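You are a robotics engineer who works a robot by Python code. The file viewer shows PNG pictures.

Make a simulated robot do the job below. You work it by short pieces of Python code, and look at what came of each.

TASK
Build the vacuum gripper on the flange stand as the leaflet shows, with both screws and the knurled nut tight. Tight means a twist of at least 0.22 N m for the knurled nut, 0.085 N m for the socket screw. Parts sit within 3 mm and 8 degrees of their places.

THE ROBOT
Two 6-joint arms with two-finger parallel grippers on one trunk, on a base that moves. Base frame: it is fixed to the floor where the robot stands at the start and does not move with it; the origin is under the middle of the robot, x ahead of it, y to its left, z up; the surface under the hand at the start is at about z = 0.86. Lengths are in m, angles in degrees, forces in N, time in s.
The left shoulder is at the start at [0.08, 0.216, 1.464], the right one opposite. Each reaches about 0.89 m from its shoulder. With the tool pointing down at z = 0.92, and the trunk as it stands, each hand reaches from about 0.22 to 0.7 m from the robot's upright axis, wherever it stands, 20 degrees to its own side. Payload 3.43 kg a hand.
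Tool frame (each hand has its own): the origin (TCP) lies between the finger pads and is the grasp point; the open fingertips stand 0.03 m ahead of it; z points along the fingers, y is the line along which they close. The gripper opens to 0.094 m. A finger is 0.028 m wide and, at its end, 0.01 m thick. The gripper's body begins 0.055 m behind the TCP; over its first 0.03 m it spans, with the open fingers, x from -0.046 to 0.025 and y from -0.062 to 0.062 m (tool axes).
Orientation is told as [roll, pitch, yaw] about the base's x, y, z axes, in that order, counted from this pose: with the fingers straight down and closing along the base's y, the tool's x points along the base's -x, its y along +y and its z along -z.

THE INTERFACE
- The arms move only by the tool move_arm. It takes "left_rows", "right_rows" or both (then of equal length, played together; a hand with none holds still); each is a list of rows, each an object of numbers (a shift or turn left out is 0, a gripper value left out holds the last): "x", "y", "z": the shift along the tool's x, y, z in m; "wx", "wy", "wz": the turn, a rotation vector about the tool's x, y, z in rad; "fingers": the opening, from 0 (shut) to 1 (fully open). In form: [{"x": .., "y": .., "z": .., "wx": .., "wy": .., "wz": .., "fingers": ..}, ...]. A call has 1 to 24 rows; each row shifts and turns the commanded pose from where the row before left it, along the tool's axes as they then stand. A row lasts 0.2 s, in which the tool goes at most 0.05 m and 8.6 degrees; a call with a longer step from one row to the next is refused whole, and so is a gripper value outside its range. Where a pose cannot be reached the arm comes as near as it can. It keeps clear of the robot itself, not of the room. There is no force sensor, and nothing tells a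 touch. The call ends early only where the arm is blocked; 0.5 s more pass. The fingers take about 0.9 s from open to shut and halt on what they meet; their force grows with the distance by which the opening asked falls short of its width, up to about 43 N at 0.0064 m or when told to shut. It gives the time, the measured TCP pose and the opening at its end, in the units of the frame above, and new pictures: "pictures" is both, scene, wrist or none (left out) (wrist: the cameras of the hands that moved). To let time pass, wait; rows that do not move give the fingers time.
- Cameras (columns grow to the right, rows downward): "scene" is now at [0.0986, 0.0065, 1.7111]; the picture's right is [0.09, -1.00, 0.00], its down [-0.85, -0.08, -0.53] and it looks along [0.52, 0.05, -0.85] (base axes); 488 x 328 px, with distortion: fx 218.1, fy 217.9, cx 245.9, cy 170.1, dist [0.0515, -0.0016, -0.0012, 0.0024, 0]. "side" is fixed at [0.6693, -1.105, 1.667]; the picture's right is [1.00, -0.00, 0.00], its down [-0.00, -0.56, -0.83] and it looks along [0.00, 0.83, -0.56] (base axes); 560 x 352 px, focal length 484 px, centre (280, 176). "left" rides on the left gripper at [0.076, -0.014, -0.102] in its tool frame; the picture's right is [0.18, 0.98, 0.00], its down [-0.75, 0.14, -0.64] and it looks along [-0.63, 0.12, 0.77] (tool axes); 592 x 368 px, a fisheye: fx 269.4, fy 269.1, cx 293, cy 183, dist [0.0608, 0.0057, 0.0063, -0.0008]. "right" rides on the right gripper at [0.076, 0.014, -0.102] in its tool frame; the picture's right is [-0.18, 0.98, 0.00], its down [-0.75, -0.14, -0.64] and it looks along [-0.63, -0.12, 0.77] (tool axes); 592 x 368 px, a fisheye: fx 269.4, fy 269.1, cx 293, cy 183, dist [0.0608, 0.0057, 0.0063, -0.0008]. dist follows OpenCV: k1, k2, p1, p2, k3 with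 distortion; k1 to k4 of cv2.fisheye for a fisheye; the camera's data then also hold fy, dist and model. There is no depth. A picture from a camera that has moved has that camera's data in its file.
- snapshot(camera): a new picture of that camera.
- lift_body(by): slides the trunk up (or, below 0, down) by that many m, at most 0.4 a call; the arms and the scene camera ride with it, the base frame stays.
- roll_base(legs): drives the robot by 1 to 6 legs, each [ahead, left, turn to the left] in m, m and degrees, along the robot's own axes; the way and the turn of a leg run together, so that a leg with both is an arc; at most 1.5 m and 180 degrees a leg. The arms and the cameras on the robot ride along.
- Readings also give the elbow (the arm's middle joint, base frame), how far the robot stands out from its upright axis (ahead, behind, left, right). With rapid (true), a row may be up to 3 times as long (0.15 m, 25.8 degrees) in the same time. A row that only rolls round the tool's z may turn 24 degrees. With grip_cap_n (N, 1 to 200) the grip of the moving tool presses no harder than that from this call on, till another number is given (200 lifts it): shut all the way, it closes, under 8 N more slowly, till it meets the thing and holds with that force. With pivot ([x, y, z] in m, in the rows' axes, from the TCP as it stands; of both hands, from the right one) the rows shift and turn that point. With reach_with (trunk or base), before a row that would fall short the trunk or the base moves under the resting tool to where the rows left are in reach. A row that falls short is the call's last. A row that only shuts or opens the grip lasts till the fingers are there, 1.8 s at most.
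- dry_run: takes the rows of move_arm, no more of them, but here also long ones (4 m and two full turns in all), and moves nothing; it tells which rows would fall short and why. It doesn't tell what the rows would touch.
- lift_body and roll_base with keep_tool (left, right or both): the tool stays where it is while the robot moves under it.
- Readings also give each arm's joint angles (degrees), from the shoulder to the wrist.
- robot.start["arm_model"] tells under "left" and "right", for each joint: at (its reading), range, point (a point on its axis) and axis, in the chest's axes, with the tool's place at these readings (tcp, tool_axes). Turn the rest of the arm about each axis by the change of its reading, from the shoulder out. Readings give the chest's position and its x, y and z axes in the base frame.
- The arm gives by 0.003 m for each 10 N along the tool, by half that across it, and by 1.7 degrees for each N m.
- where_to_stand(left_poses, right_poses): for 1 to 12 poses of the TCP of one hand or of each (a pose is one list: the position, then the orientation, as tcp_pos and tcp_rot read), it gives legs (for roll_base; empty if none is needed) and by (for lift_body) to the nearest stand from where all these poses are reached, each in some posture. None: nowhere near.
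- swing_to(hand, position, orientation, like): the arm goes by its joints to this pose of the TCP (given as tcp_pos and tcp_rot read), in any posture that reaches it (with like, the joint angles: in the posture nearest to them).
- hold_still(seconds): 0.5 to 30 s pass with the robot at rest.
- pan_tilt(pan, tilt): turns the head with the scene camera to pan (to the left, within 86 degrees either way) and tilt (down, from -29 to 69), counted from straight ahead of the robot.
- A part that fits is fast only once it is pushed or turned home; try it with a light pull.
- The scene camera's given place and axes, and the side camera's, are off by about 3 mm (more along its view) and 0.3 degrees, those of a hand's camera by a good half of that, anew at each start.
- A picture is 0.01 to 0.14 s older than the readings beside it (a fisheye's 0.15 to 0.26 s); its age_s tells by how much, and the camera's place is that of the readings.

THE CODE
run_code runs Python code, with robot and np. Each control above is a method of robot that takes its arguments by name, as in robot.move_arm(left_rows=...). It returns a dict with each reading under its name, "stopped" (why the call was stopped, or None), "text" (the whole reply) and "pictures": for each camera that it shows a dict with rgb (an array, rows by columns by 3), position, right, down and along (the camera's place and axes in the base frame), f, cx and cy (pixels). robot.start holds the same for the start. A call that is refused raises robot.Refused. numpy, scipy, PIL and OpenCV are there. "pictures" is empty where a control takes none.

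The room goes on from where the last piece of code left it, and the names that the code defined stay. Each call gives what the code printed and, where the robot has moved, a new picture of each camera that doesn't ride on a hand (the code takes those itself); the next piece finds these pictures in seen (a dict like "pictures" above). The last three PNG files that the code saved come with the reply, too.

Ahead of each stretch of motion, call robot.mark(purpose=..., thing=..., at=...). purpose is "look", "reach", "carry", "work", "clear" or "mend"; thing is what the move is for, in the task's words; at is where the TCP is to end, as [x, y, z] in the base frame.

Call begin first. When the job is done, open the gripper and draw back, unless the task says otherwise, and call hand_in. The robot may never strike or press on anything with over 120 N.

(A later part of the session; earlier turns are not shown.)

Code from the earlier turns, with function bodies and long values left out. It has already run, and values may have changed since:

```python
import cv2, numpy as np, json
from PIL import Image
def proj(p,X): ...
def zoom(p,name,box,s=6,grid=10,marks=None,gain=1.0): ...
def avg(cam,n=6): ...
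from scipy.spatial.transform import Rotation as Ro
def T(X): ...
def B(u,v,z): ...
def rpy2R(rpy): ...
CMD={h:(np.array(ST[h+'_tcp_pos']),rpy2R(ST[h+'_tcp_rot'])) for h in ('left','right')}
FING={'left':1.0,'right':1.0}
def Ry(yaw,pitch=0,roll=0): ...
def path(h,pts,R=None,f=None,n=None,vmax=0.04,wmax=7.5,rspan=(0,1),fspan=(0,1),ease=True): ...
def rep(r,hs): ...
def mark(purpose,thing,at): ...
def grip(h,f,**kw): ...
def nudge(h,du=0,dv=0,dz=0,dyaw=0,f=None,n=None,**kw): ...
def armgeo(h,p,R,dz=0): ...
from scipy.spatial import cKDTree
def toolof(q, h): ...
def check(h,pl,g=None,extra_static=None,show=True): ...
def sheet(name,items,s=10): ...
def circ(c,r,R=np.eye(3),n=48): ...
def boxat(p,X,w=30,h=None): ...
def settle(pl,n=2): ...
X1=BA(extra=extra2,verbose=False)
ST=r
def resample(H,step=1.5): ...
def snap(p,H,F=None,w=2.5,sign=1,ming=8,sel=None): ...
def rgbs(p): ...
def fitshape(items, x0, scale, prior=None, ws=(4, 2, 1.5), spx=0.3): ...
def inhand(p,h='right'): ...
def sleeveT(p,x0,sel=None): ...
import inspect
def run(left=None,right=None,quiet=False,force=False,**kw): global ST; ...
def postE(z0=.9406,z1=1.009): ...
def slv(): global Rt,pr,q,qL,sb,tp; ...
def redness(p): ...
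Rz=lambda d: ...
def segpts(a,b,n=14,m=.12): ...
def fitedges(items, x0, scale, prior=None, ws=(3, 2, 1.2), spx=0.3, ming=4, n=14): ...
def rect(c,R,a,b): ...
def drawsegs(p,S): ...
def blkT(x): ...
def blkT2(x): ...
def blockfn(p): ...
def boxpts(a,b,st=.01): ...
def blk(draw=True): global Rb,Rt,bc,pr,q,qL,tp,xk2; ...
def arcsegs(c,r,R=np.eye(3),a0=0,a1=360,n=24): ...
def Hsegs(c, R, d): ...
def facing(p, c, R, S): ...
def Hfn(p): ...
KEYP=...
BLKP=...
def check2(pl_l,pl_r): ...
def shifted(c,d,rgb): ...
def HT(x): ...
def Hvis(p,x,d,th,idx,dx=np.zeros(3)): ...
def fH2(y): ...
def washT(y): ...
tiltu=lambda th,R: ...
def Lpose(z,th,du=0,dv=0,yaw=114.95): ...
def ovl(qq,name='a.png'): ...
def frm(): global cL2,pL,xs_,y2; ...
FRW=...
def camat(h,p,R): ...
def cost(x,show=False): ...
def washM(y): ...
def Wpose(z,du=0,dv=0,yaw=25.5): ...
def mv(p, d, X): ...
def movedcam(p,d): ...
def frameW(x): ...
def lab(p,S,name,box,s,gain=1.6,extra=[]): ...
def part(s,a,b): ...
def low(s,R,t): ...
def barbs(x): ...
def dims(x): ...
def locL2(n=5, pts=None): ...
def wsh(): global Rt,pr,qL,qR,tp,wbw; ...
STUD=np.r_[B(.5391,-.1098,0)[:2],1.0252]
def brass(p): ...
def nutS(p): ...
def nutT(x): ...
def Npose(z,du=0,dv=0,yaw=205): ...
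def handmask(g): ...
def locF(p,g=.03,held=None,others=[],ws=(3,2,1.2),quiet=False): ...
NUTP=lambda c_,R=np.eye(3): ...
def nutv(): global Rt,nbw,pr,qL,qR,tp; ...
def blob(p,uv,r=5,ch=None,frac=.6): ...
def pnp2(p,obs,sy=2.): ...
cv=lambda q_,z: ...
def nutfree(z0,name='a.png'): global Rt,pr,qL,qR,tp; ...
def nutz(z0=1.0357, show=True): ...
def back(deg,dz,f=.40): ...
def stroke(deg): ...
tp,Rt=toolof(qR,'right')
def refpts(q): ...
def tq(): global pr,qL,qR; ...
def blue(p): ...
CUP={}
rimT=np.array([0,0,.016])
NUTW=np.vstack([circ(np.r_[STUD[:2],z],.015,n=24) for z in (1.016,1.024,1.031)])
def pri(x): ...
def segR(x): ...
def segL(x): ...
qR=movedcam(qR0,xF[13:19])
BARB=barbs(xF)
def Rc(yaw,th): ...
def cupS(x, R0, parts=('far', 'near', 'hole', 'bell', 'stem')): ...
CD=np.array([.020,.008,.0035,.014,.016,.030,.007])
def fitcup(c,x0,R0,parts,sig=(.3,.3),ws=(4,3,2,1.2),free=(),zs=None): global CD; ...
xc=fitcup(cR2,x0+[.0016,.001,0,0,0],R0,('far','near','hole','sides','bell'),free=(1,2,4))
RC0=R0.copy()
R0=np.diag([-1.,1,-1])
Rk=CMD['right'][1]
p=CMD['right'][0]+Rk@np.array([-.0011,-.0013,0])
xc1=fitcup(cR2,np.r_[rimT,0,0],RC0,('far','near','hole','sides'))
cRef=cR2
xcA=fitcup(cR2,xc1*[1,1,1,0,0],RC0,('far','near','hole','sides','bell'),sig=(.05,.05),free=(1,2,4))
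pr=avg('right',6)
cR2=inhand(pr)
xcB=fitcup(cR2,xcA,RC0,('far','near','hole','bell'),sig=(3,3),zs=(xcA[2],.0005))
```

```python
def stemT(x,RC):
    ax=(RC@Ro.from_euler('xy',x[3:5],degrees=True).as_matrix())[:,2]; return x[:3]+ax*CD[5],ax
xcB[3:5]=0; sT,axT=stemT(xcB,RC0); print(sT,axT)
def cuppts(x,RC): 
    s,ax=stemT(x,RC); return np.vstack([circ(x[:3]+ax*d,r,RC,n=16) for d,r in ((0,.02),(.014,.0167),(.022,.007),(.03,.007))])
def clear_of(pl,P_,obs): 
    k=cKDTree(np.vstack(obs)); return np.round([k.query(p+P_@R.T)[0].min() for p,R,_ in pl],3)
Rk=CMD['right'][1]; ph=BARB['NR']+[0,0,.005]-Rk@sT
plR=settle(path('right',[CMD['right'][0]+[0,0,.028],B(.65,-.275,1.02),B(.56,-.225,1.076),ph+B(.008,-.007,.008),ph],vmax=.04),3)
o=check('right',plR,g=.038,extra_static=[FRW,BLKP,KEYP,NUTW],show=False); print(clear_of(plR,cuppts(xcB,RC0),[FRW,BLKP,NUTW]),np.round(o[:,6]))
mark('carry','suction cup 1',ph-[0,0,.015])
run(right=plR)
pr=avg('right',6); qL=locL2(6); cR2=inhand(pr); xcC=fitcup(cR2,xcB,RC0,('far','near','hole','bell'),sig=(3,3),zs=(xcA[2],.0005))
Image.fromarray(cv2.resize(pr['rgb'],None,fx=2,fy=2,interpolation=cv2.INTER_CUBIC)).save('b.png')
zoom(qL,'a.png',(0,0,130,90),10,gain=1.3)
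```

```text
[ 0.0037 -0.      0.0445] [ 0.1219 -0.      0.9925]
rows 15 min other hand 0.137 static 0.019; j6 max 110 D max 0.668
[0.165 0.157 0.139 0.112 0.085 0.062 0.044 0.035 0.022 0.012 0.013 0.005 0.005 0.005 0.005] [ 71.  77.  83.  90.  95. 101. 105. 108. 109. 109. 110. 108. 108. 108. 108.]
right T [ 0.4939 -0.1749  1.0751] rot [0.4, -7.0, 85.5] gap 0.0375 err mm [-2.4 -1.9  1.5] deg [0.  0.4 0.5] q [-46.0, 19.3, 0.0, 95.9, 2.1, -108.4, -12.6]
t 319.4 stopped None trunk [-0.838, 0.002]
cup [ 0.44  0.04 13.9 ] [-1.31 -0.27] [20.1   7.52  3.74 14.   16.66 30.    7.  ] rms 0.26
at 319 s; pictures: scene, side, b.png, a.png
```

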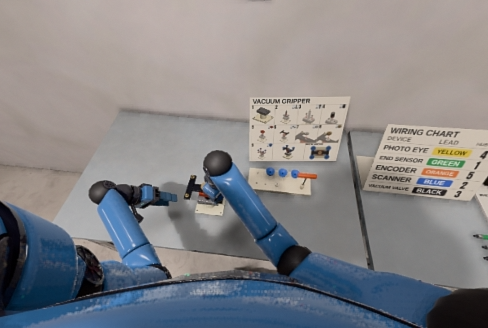

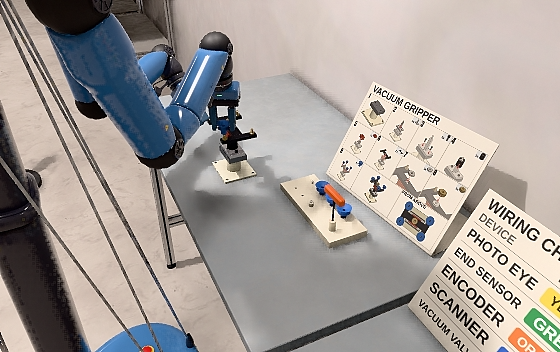

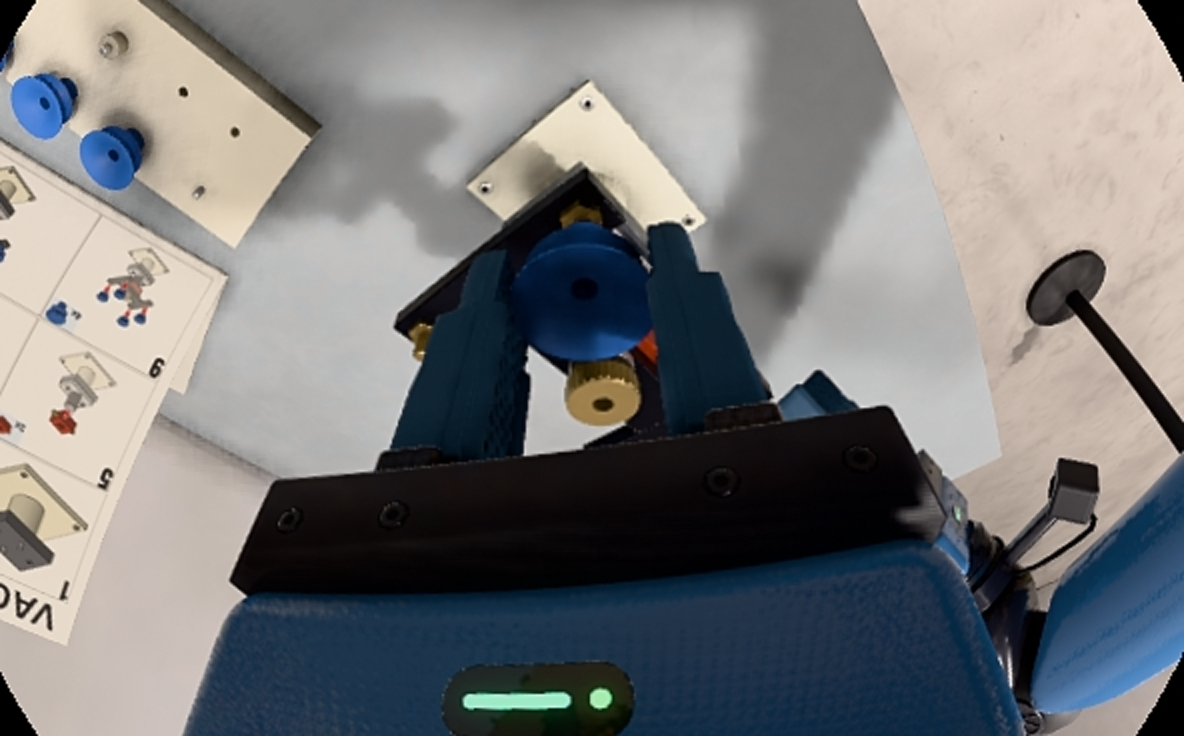

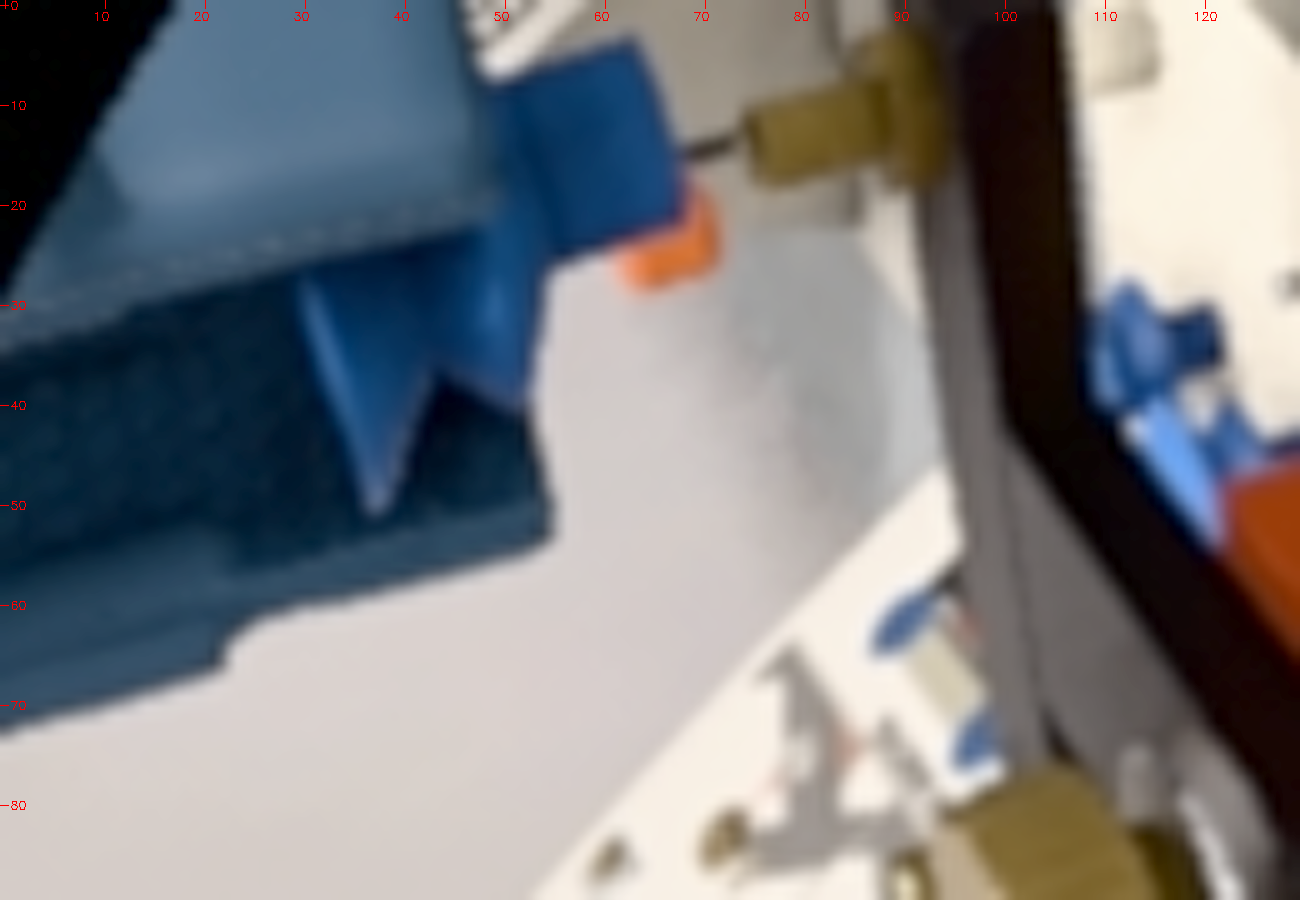

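```python
def cylsil(p,a,b,r):
    ax=(b-a)/np.linalg.norm(b-a); n=np.cross(ax,p['position']-a); n/=np.linalg.norm(n); return [(a+n*r,b+n*r),(a-n*r,b-n*r)]
def azof(p,X_): d=p['position']-X_; return np.degrees(np.arctan2(d[1],d[0]))
def barbL(k):
    b=BARB[k]; d=qL['position']-b; n=np.cross([0,0,1],d); n/=np.linalg.norm(n)
    fn=lambda x:cylsil(qL,b+n*x[0]-[0,0,.0015],b+n*x[0]-[0,0,.007],x[1])
    x,e=fitedges([(qL,fn)],[0,.0034],[1e-3]*2,prior=lambda x:np.r_[(x[1]-.0034)/.0003],ws=(2,1.2),n=8); return b+n*x[0],x,fn(x),n
PLACED=[]
def cupal(k,RC,x0,show=True,free=False,useL=True,stemz=(.022,.0285)):
    global pr,qR,qL,tp,Rt,xcur,sW,axW,CD
    pr=avg('right',6); qL=locL2(6); c=inhand(pr)
    qR=locF(pr,.038,cuppts(x0,RC),others=[np.vstack([circ(BARB[j]+[0,0,z],.021) for z in (-.008,.022)]) for j in PLACED]+[NUTW]); tp,Rt=toolof(qR,'right')
    W_=lambda X_:tp+Rt@X_
    def stemL(x):
        s,ax=stemT(x,RC); s=W_(s)+[0,0,x[5]]; ax=Rt@ax; Rw=Ro.align_vectors([-ax],[[0,0,1]])[0].as_matrix(); a=azof(qL,s)
        return cylsil(qL,s-ax*(CD[5]-stemz[0]),s-ax*(CD[5]-stemz[1]),x[6])+arcsegs(s,x[6],Rw,a0=a-60,a1=a+60,n=3)
    its=[(c,lambda x:cupS(x[:5],RC,('far','near','hole','bell')))]+([(qL,stemL)] if useL else [])
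    x,e=fitedges(its,np.r_[x0,0,CD[6]],[1e-3]*3+[1,1,1e-3,1e-3],prior=lambda x:np.r_[(x[2]-x0[2])/.0003,x[3:5]/1.,x[5]/.002,(x[6]-CD[6])/(.001 if free else .0002)],ws=(3,2,1.2),n=5)
    xcur=x[:5]; CD[6]=x[6] if free else CD[6]; s,ax=stemT(x,RC); sW=W_(s)+[0,0,x[5]]; axW=Rt@ax
    bL,xb_,Sb,n=barbL(k)
    print('in hand',np.round(x[:3]*1e3,2),np.round(x[3:5],2),'dz left %.2f r %.2f'%(x[5]*1e3,x[6]*1e3),'tool',T(tp),'tool-cmd',np.round(T(tp-CMD['right'][0])*1e3,1))
    print('stem-barb mm',np.round(T(sW-BARB[k])*1e3,2),'lean deg',np.round(np.degrees(T(axW)[:2]),1),'barb in left view: aside %.2f along'%(xb_[0]*1e3),np.round(T(n)[:2],2),'r %.2f'%(xb_[1]*1e3))
    if show:
        sheet('a.png',[(qL,boxat(qL,BARB[k]+[0,0,.008],38,32),drawsegs(qL,stemL(x)+Sb),1.3),(qR,np.array([235,65,350,195]),drawsegs(c,cupS(x[:5],RC))+drawsegs(qR,qR['S'])+[proj(qR,circ(BARB[k]-[0,0,.010],.008,n=6)),proj(qR,circ(BARB[k],.0034))],1.6)],8)
    return T(sW-BARB[k])
off=cupal('NR',RC0,xcB,free=True)
sheet('b.png',[(qR,np.array([170,20,400,230]),drawsegs(qR,qR['S'])+[proj(qR,circ(np.r_[STUD[:2],1.0311],.0147))]+[proj(qR,X1[k][None]) for k in ('bNR','bNL','bFR')],1.6)],5)
```

```text
edges 4 rms 0.11 d [-0.3 -0.8 -0.3 -0.3  0.2 -0.1]
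in hand [ 0.19 -0.03 14.3 ] [-1.29 -0.6 ] dz left 1.33 r 7.71 tool [ 0.4945 -0.1751  1.0738] tool-cmd [-1.8 -2.1  0.3]
stem-barb mm [-2.56 -1.53  7.  ] lean deg [-1.1  1.4] barb in left view: aside -0.47 along [-0.91 -0.42] r 3.51
at 319 s; pictures: a.png, b.png
```

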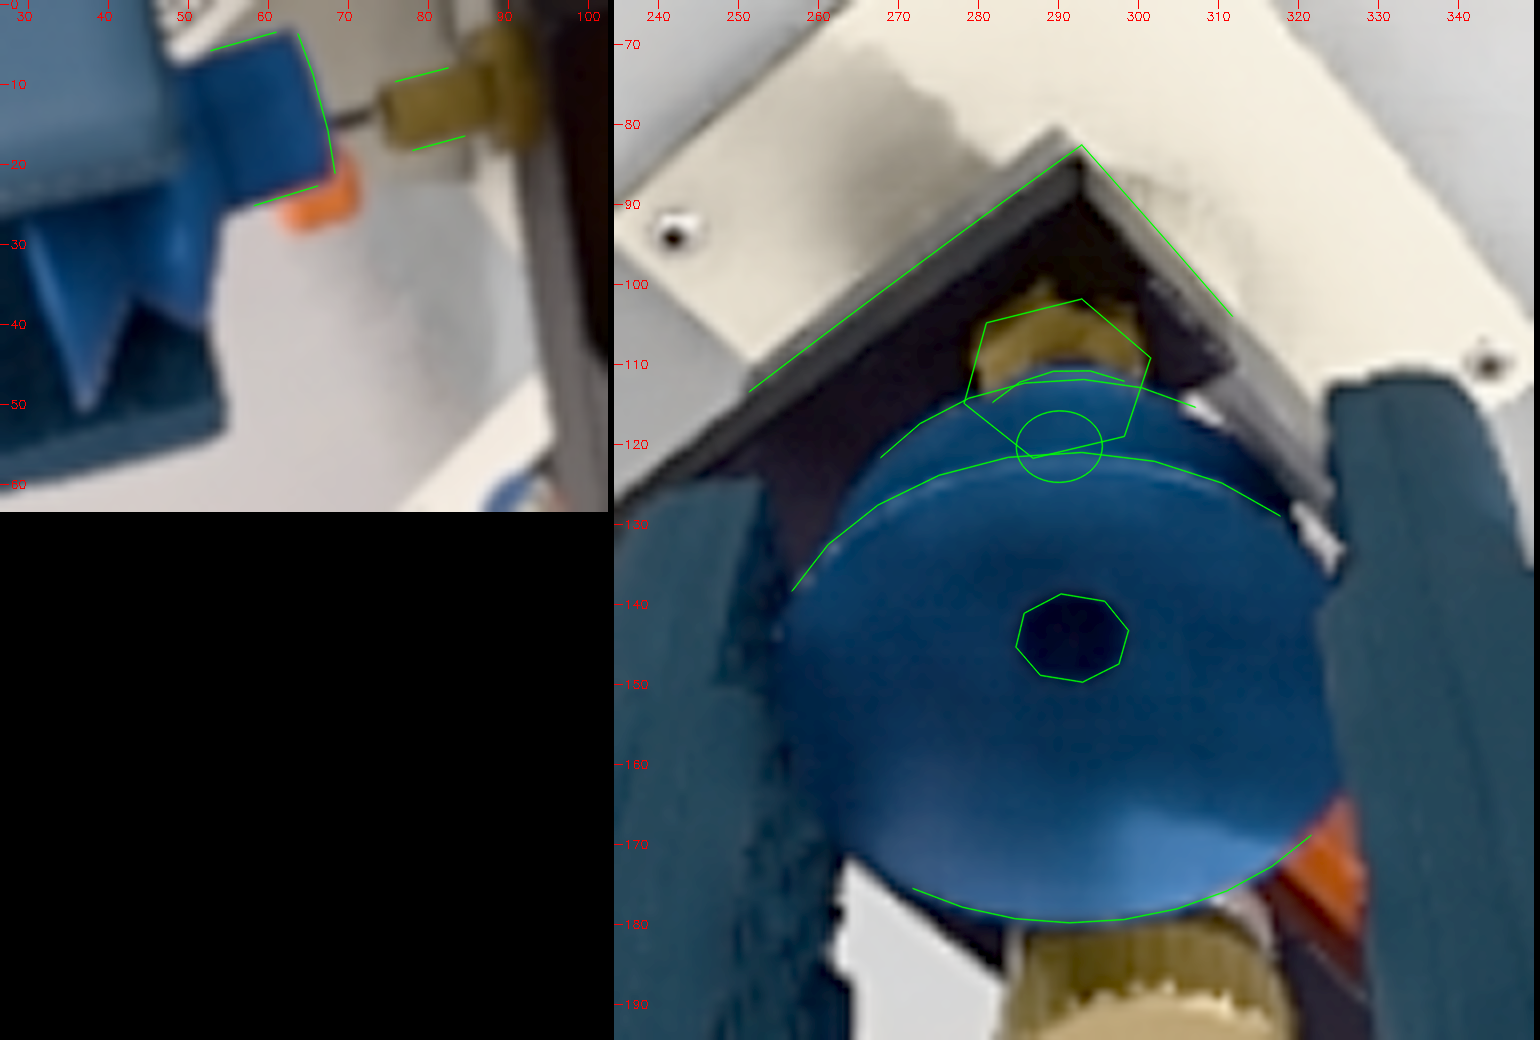

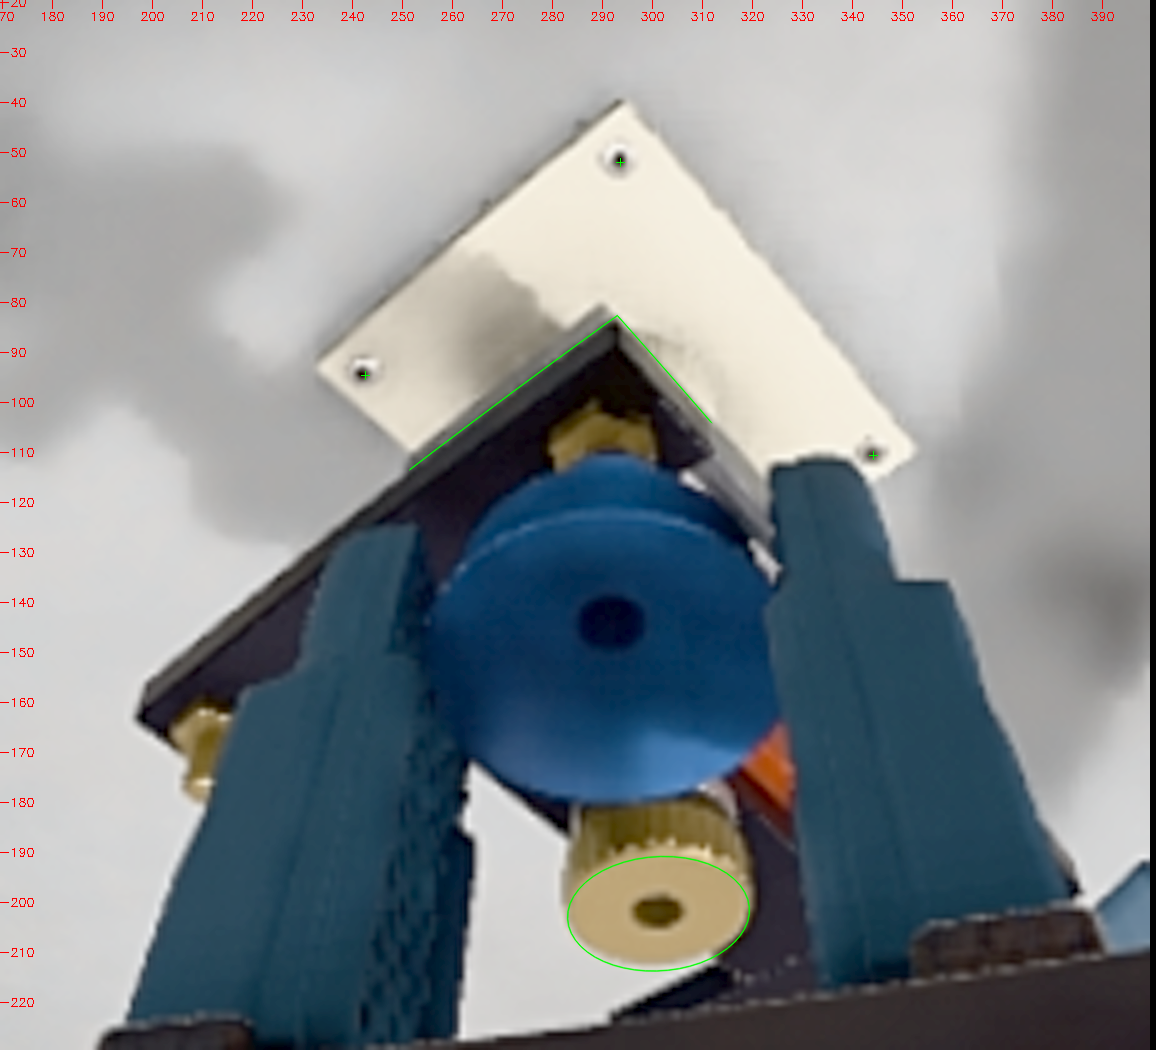

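```python
run(right=settle(nudge('right',du=.0025,dv=.0014,dz=-.0052,n=2),3))
off=cupal('NR',RC0,xcur)
```

```text
right T [ 0.4972 -0.1725  1.0686] rot [0.4, -7.0, 85.4] gap 0.0375 err mm [-1.7 -1.   0.2] deg [0.  0.4 0.4] q [-46.0, 19.5, 0.0, 94.6, 2.0, -107.3, -12.7]
t 320.5 stopped None trunk [-0.838, 0.002]
edges 5 rms 0.12 d [ 1.1 -0.6 -0.2 -0.3 -0.1 -0.9]
in hand [ 0.15 -0.04 14.36] [-1.3  -0.74] dz left 1.41 r 7.78 tool [ 0.4967 -0.1729  1.0688] tool-cmd [-2.1 -1.3  0.4]
stem-barb mm [-0.23  0.72  1.99] lean deg [-0.9  1.4] barb in left view: aside -0.53 along [-0.91 -0.42] r 3.48
at 321 s; pictures: scene, side, a.png
```

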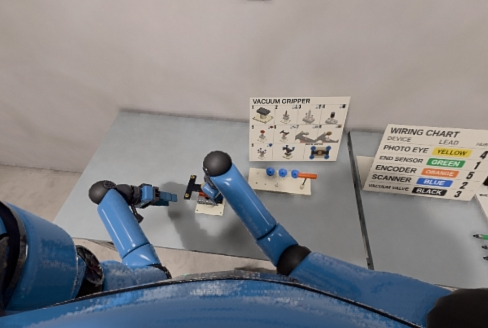

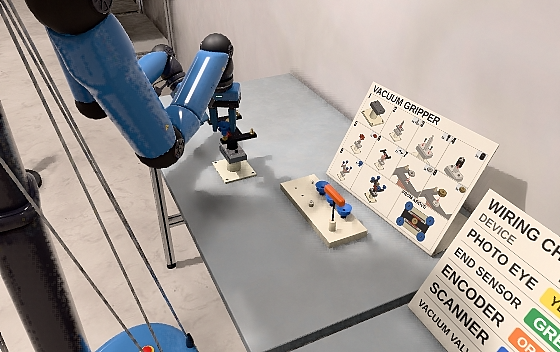

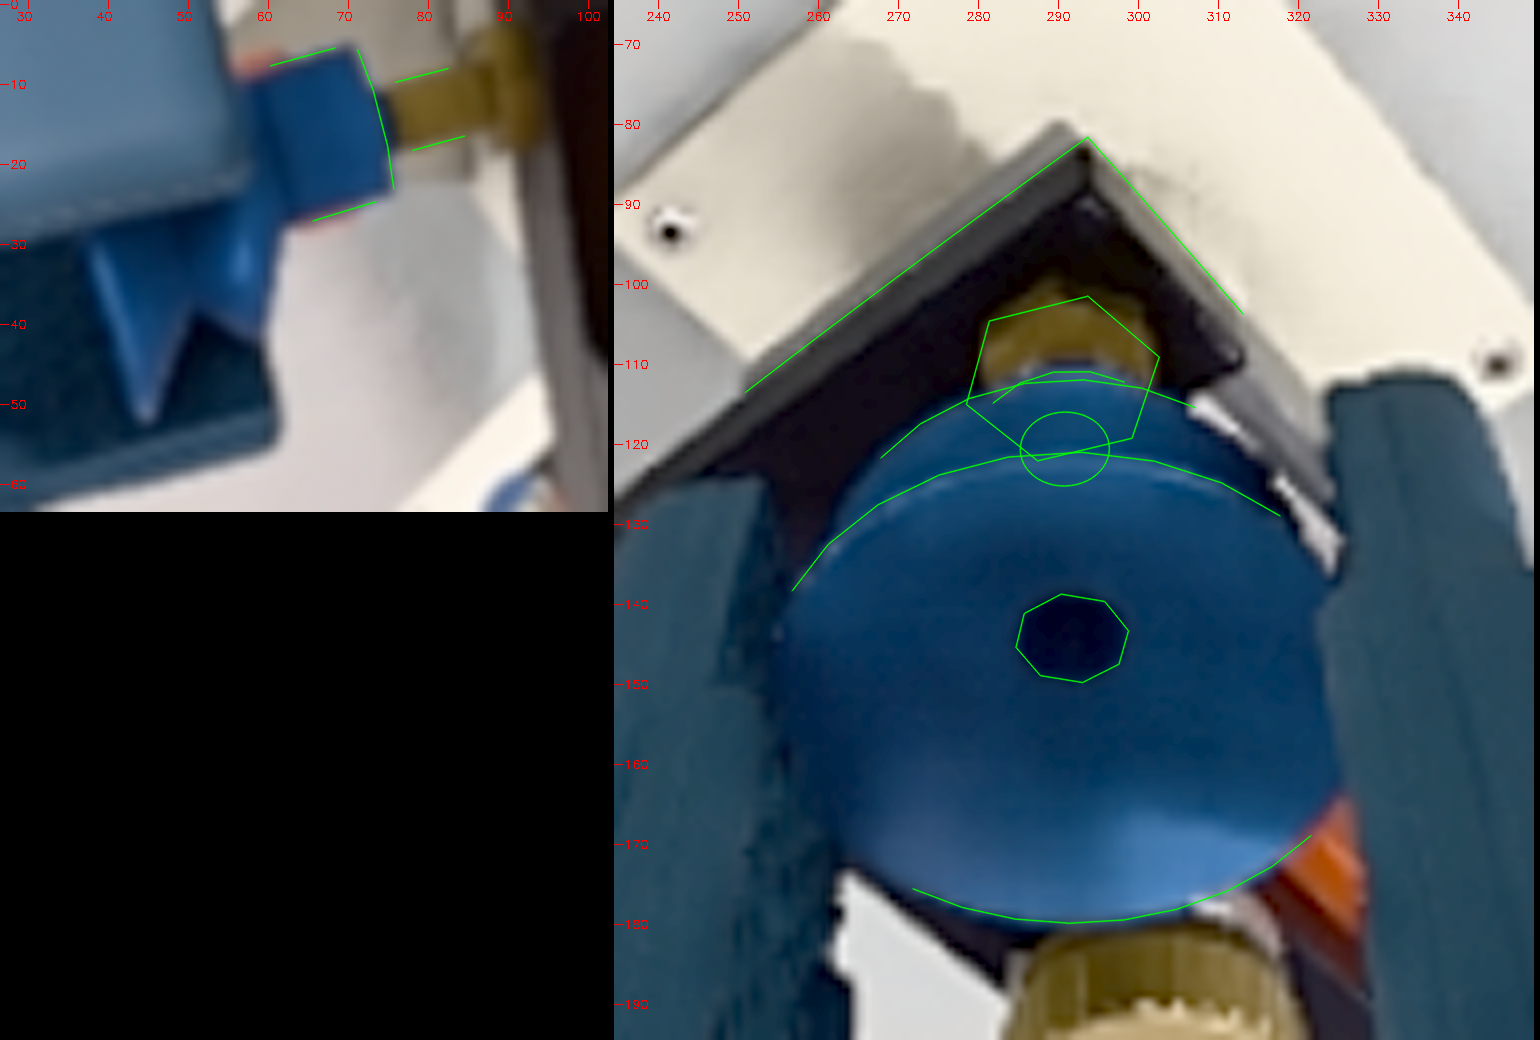

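```python
mark('work','suction cup 1',CMD['right'][0]-[0,0,.012])
run(right=settle(nudge('right',dz=-.007,n=3),2))
off=cupal('NR',RC0,xcur)
```

```text
right T [ 0.497  -0.1737  1.0614] rot [0.4, -7.1, 85.5] gap 0.0375 err mm [-1.8 -2.2  0. ] deg [0.1 0.4 0.5] q [-45.9, 19.1, 0.0, 93.8, 2.2, -106.2, -12.8]
t 321.6 stopped None trunk [-0.838, 0.002]
left picture shift [-0.23  0.05]
edges 3 rms 0.06 d [-0.2  0.6  0.2  0.2  0.1  0. ]
in hand [ 0.32  0.03 14.06] [-1.04 -0.89] dz left 0.85 r 7.71 tool [ 0.4973 -0.173   1.062 ] tool-cmd [-1.5 -1.4  0.6]
stem-barb mm [ 0.25  0.6  -5.11] lean deg [-0.8  1.6] barb in left view: aside -0.51 along [-0.91 -0.42] r 3.38
at 322 s; pictures: scene, side, a.png
```

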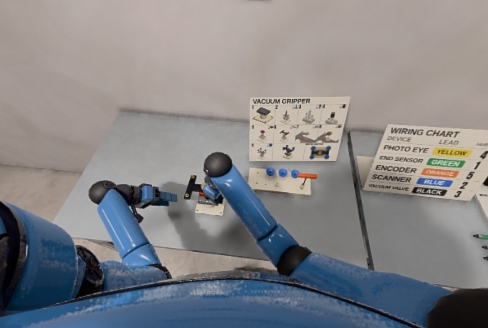

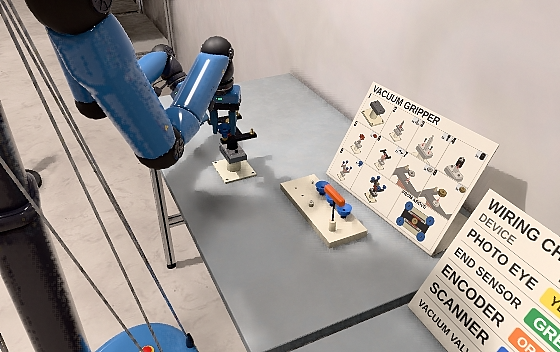

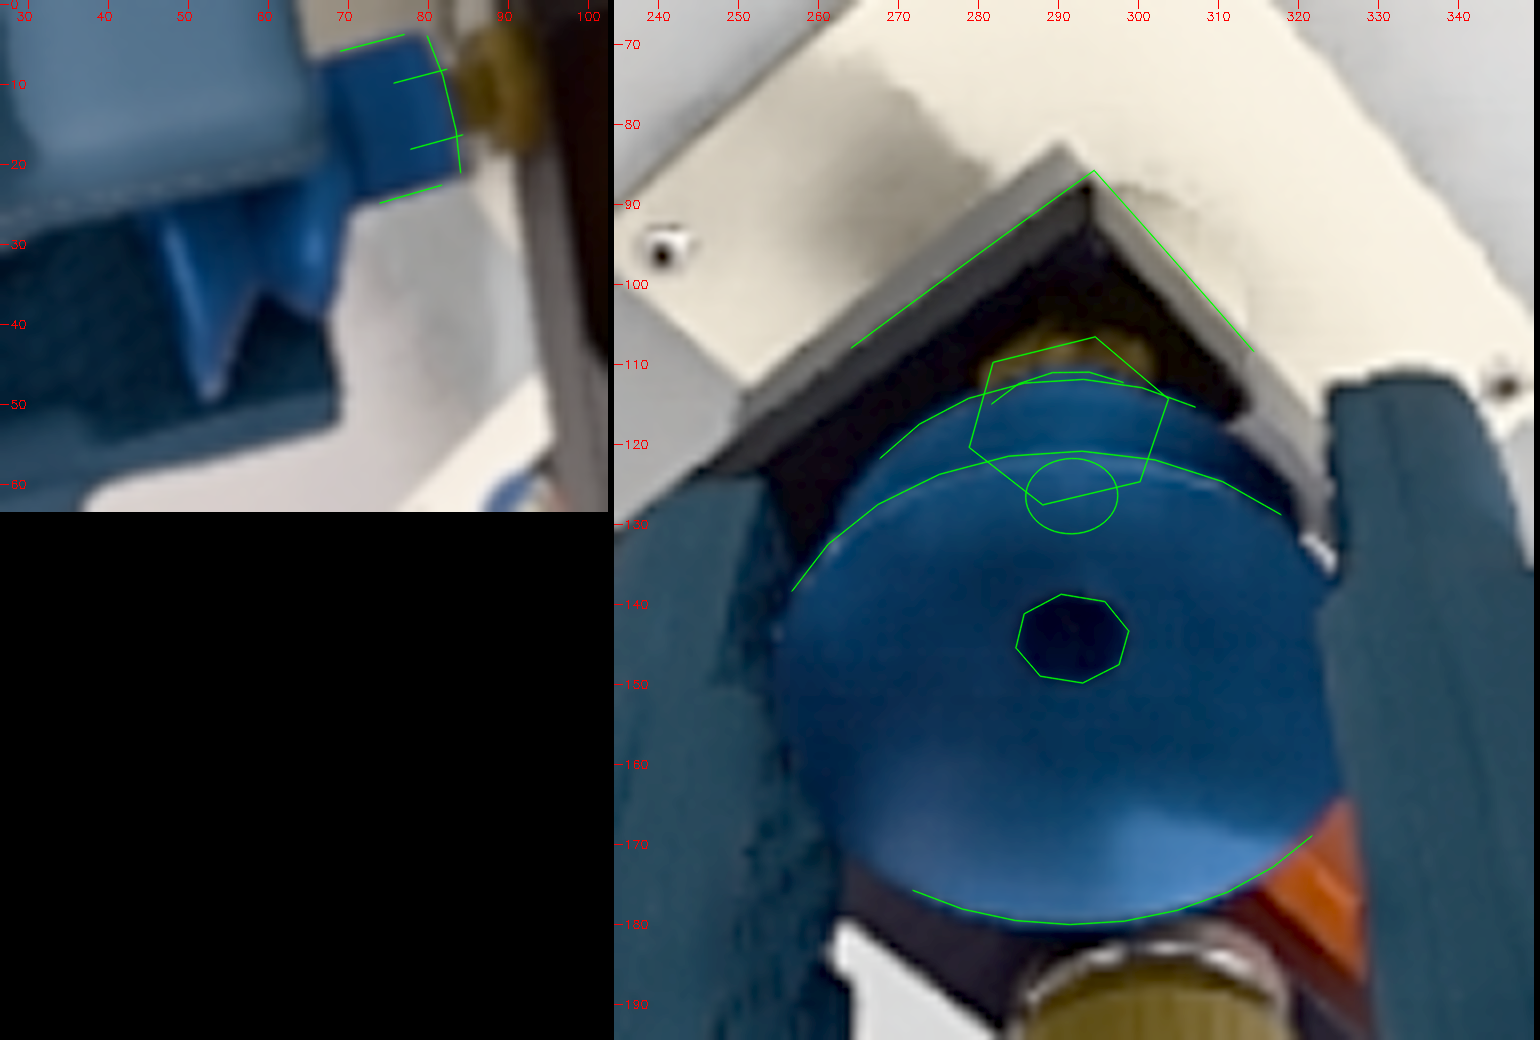

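```python
run(right=settle(nudge('right',dz=-.0085,n=3),2))
off=cupal('NR',RC0,xcur); zoom(qL,'b.png',(45,0,110,50),16,gain=1.4)
```

```text
right T [ 0.4972 -0.1727  1.057 ] rot [0.1, -7.3, 85.6] gap 0.0373 err mm [-1.6 -1.1  4.1] deg [0.3 0.1 0.6] q [-45.9, 19.0, 0.0, 93.0, 2.0, -105.0, -13.0]
t 322.7 stopped None trunk [-0.838, 0.002]
left picture shift [0.12 0.97]
edges 3 rms 0.03 d [ 0.8  1.2  0.5  0.4 -0.2 -0.1]
in hand [ 0.71  0.14 13.32] [-0.98  0.01] dz left 0.16 r 7.69 tool [ 0.4982 -0.1721  1.0568] tool-cmd [-0.6 -0.6  3.9]
stem-barb mm [  0.79   0.63 -10.36] lean deg [-0.9  0.8] barb in left view: aside 0.00 along [-0.91 -0.42] r 3.40
at 323 s; pictures: scene, side, a.png, b.png
```

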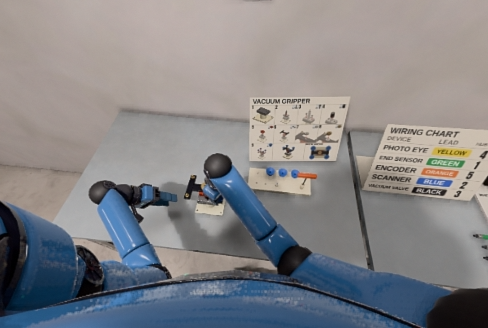

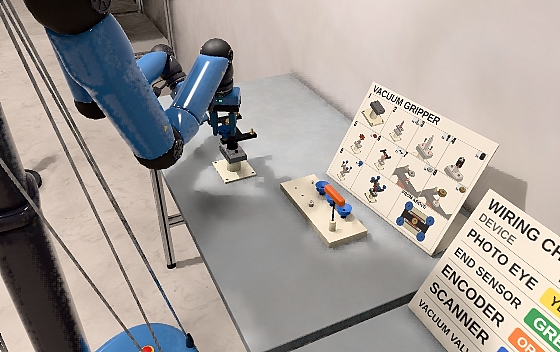

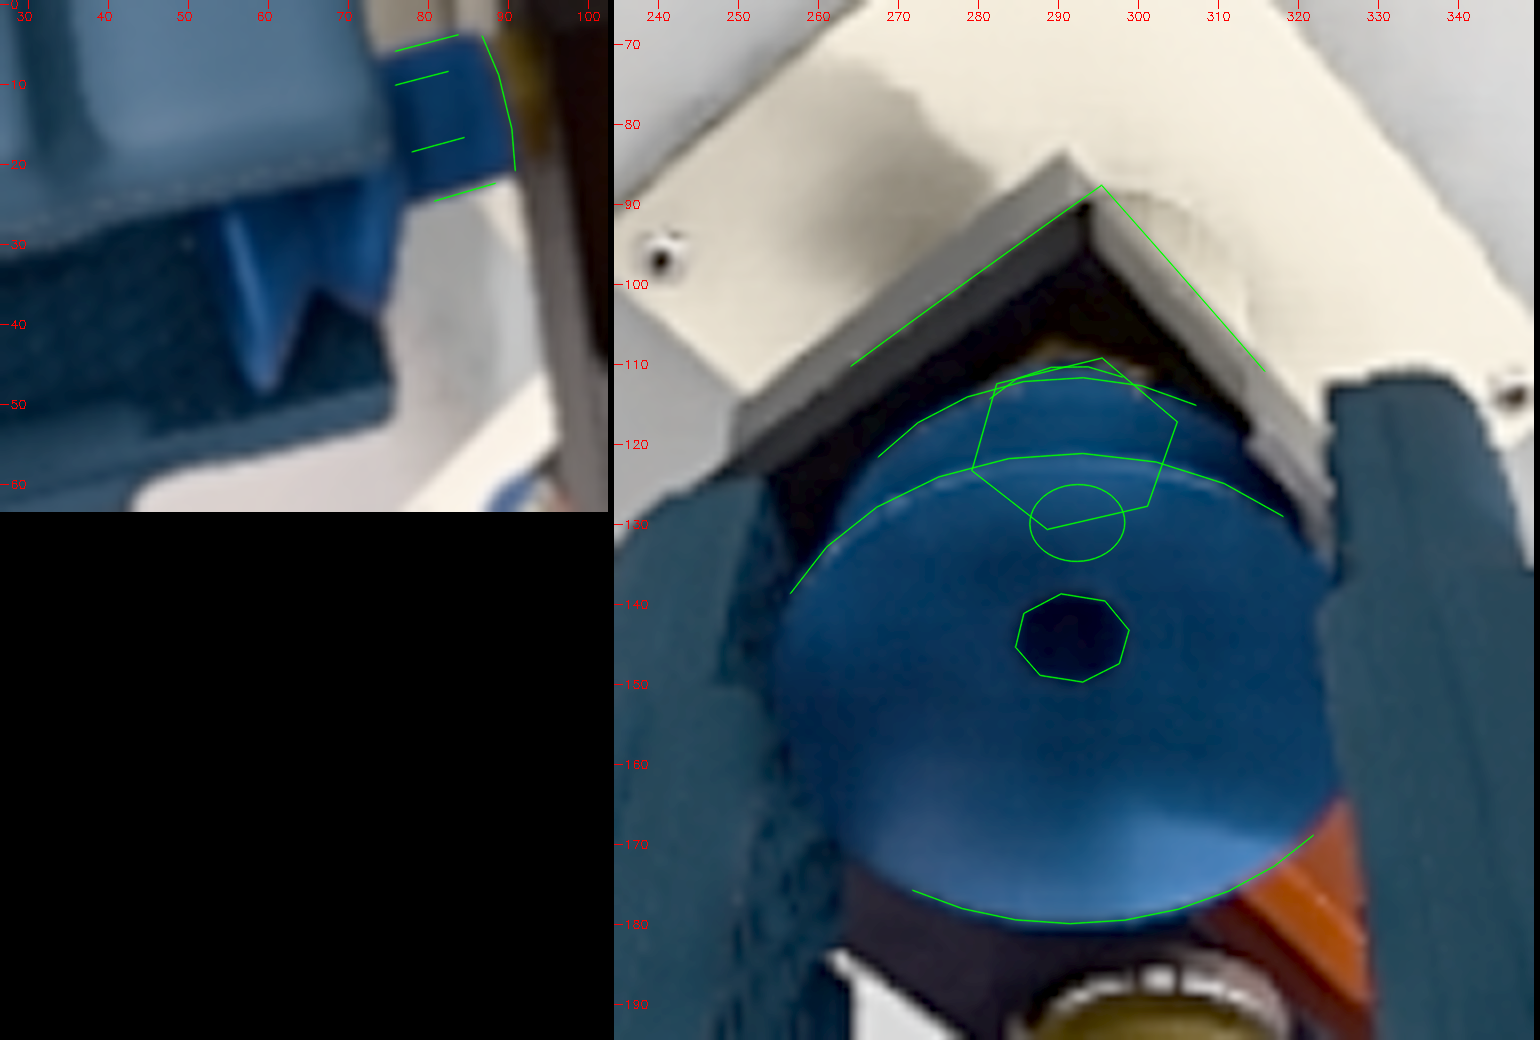

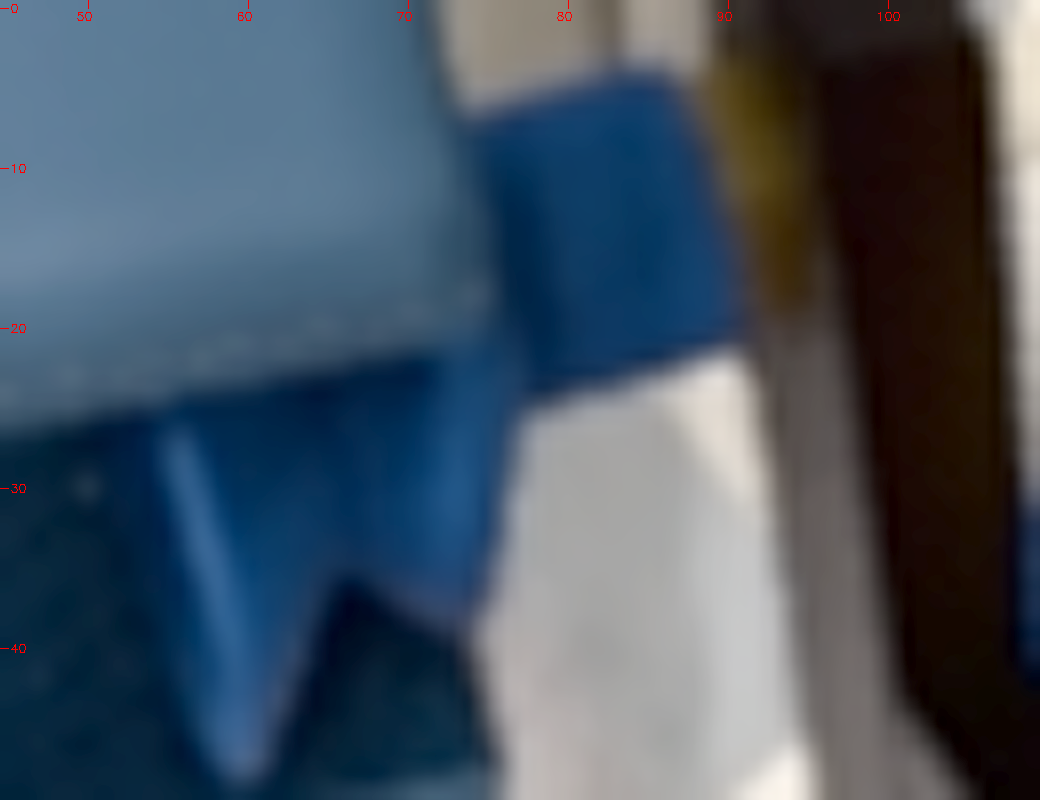

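```python
qLa=qL
run(right=settle(nudge('right',dz=.0054,n=2),2))
off=cupal('NR',RC0,xcur,show=False)
sheet('a.png',[(qLa,np.array([45,0,110,50]),[],1.4),(qL,np.array([45,0,110,50]),[],1.4)],12)
```

```text
right T [ 0.4972 -0.1727  1.0569] rot [0.4, -7.0, 85.6] gap 0.0368 err mm [-1.6 -1.1 -1.4] deg [0.  0.4 0.6] q [-46.0, 19.0, 0.0, 93.2, 2.1, -105.4, -12.8]
t 323.6 stopped None trunk [-0.838, 0.002]
left picture shift [-0.52 -0.47]
edges 4 rms 0.25 d [ 1.4  0.1  0.1 -0.1  0.1 -2.4]
in hand [ 0.87  0.1  13.1 ] [ 0.1  -0.95] dz left 0.09 r 7.71 tool [ 0.4976 -0.1722  1.0571] tool-cmd [-1.2 -0.7 -1.2]
stem-barb mm [ 0.61  0.41 -9.93] lean deg [0.2 1. ] barb in left view: aside 0.00 along [-0.91 -0.42] r 3.40
at 324 s; pictures: scene, side, a.png
```

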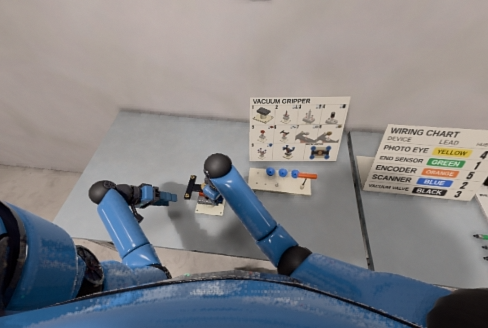

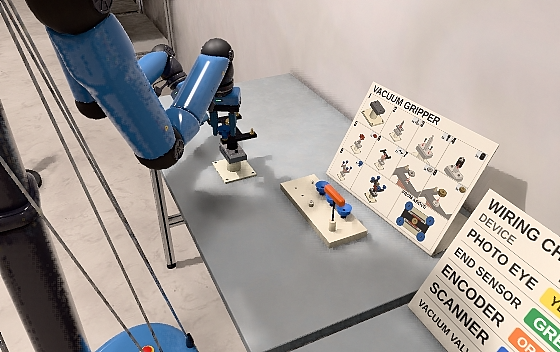

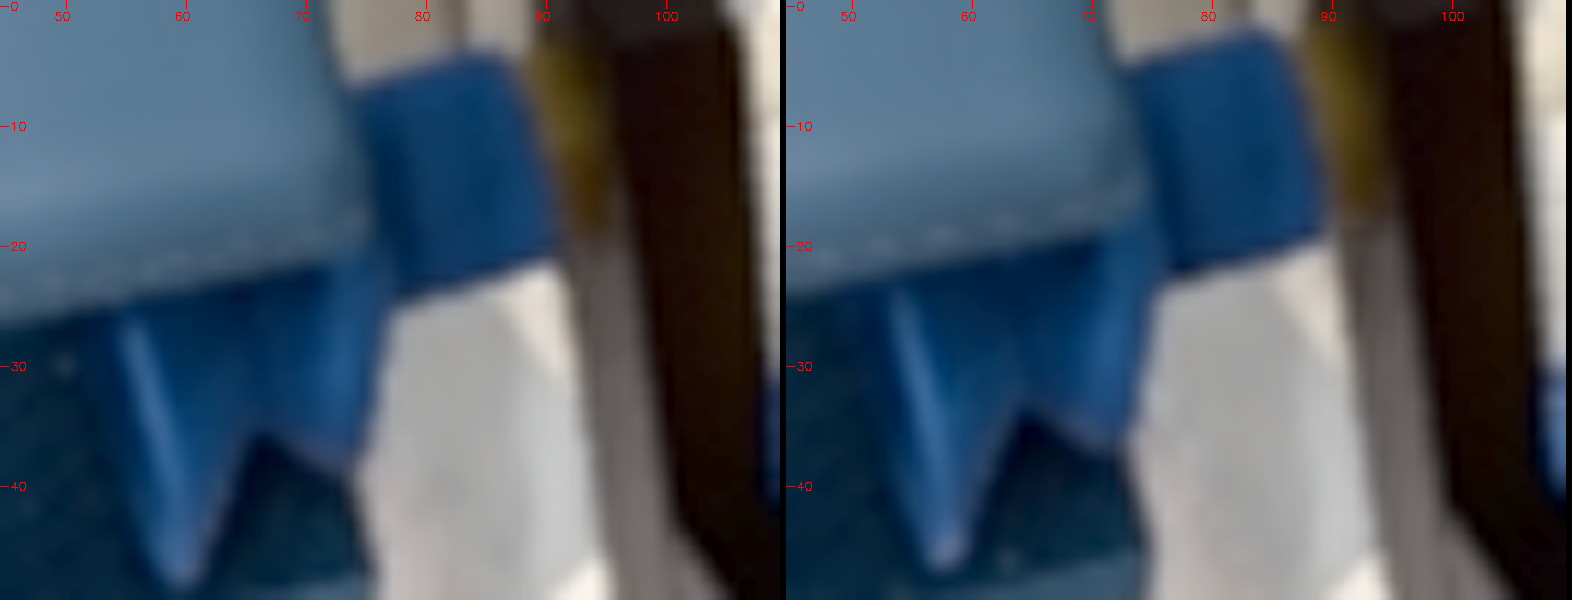

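```python
qLb=qL
run(right=settle(nudge('right',dz=.0013,n=1),2))
off=cupal('NR',RC0,xcur,show=False)
sheet('a.png',[(qLb,np.array([45,0,110,50]),[],1.4),(qL,np.array([45,0,110,50]),[],1.4)],12)
```

```text
right T [ 0.4972 -0.1728  1.0571] rot [0.5, -7.0, 85.6] gap 0.037 err mm [-1.6 -1.3 -2.5] deg [0.  0.5 0.7] q [-45.9, 19.0, 0.0, 93.2, 2.1, -105.5, -12.8]
t 324.3 stopped None trunk [-0.838, 0.002]
left picture shift [-0.49 -0.47]
edges 4 rms 0.24 d [ 1.3  0.   0.1 -0.1  0.2 -2.8]
in hand [ 0.83  0.08 13.06] [ 0.26 -0.89] dz left 0.14 r 7.70 tool [ 0.4976 -0.1723  1.0571] tool-cmd [-1.2 -0.8 -2.4]
stem-barb mm [ 0.7   0.27 -9.76] lean deg [0.2 0.8] barb in left view: aside 0.00 along [-0.91 -0.42] r 3.40
at 324 s; pictures: scene, side, a.png
```

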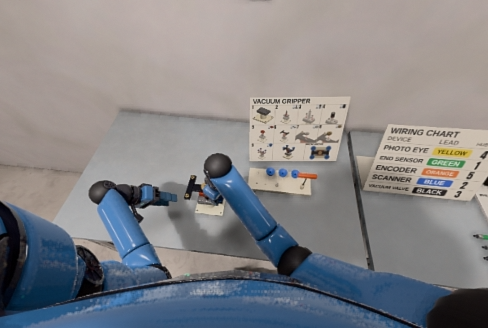

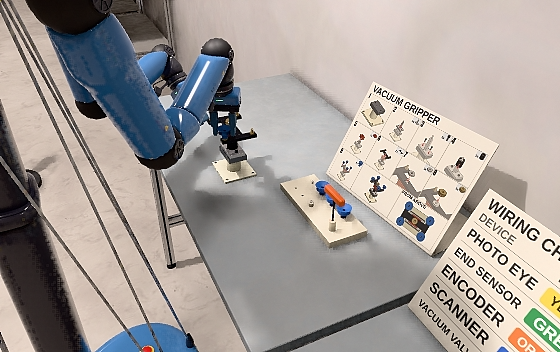

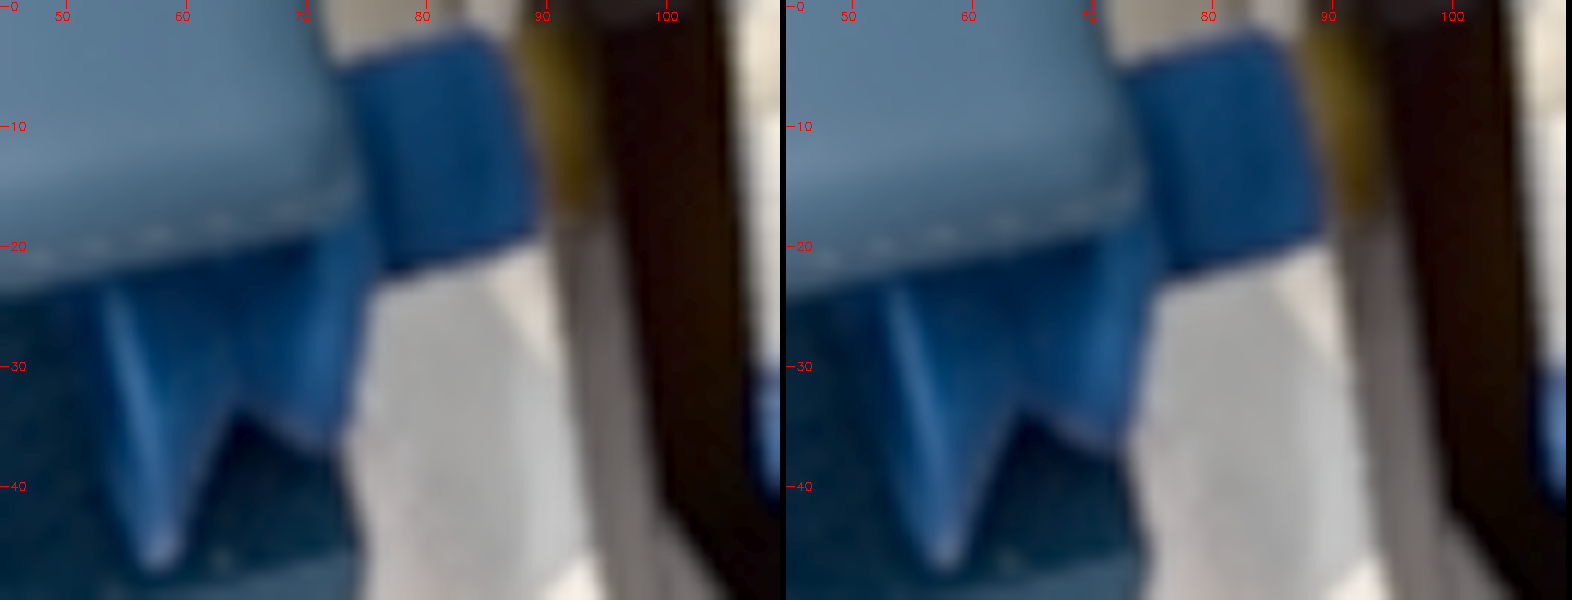

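```python
PLACED=['NR']; CD[5]=.029
def cupW(k): return np.vstack([circ(BARB[k]+[0,0,z],r,n=20) for z,r in ((.0195,.02),(.005,.0167),(-.004,.008))])
def trayC(ks): return [np.vstack([circ(CUP[k]+[0,0,z],r,n=24) for z,r in ((0,.02),(-.014,.0167))]) for k in ks]
rimT=np.array([0,0,.015])
def RCof(R):
    d=R.T@[0,0,-1.]; return Ro.align_vectors([d],[[0,0,1]])[0].as_matrix()
sv=FING['right']; FING['right']=.57
for R2 in (Rc(85,7),Rc(85,3.5),Rc(100,3)):
    pc=CUP['cup2']-R2@rimT
    check('right',[(pc,R2,None)],extra_static=[KEYP]); check('right',[(BARB['FL']+[0,0,.031],R2,None)],g=.038,extra_static=[NUTW])
R2=Rc(85,3.5); pc=CUP['cup2']-R2@rimT; ph=pc+[0,0,.021]
plR=settle(path('right',[CMD['right'][0]+B(.002,-.008,.017),B(.535,-.235,1.078),B(.63,-.31,1.03),ph+B(-.004,.003,.022),ph],R=R2,vmax=.042),2)
check('right',plR,extra_static=[FRW,BLKP,KEYP,NUTW,cupW('NR')]+trayC(['cup2','cup3'])); FING['right']=sv
```

```text
[[ 0.704 -0.36   0.925 85.     0.329  0.01  73.273  0.659]]
[[ 0.582 -0.049  1.055 85.     0.049  0.049 85.55   0.655]]
[[ 0.704 -0.359  0.925 85.     0.327  0.018 73.6    0.666]]
[[ 0.582 -0.049  1.055 85.     0.047  0.048 85.662  0.666]]
[[  0.705  -0.359   0.925 100.      0.328   0.018  73.492   0.669]]
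[[  0.582  -0.049   1.055 100.      0.045   0.042  85.512   0.668]]
[[  0.5    -0.177   1.075  85.      0.138   0.002 108.72    0.511]
 [  0.506  -0.192   1.077  85.      0.152   0.004 109.81    0.505]
 [  0.522  -0.219   1.078  85.      0.177   0.005 110.726   0.5  ]
 [  0.544  -0.244   1.077  85.      0.202   0.019 110.893   0.502]
 [  0.57   -0.266   1.068  85.      0.226   0.048 109.167   0.515]
 [  0.598  -0.287   1.051  85.      0.25    0.067 105.822   0.536]
 [  0.626  -0.307   1.033  85.      0.266   0.087 101.778   0.56 ]
 [  0.653  -0.325   1.016  85.      0.286   0.074  97.445   0.585]
 [  0.679  -0.342   0.997  85.      0.306   0.056  92.342   0.611]
 [  0.695  -0.353   0.978  85.      0.32    0.037  87.228   0.631]
 [  0.702  -0.357   0.961  85.      0.325   0.021  82.836   0.645]
 [  0.704  -0.359   0.946  85.      0.327   0.009  79.185   0.655]
 [  0.704  -0.359   0.946  85.      0.327   0.009  79.185   0.655]
 [  0.704  -0.359   0.946  85.      0.327   0.009  79.185   0.655]]
at 324 s; pictures: none, as the robot has not moved
```

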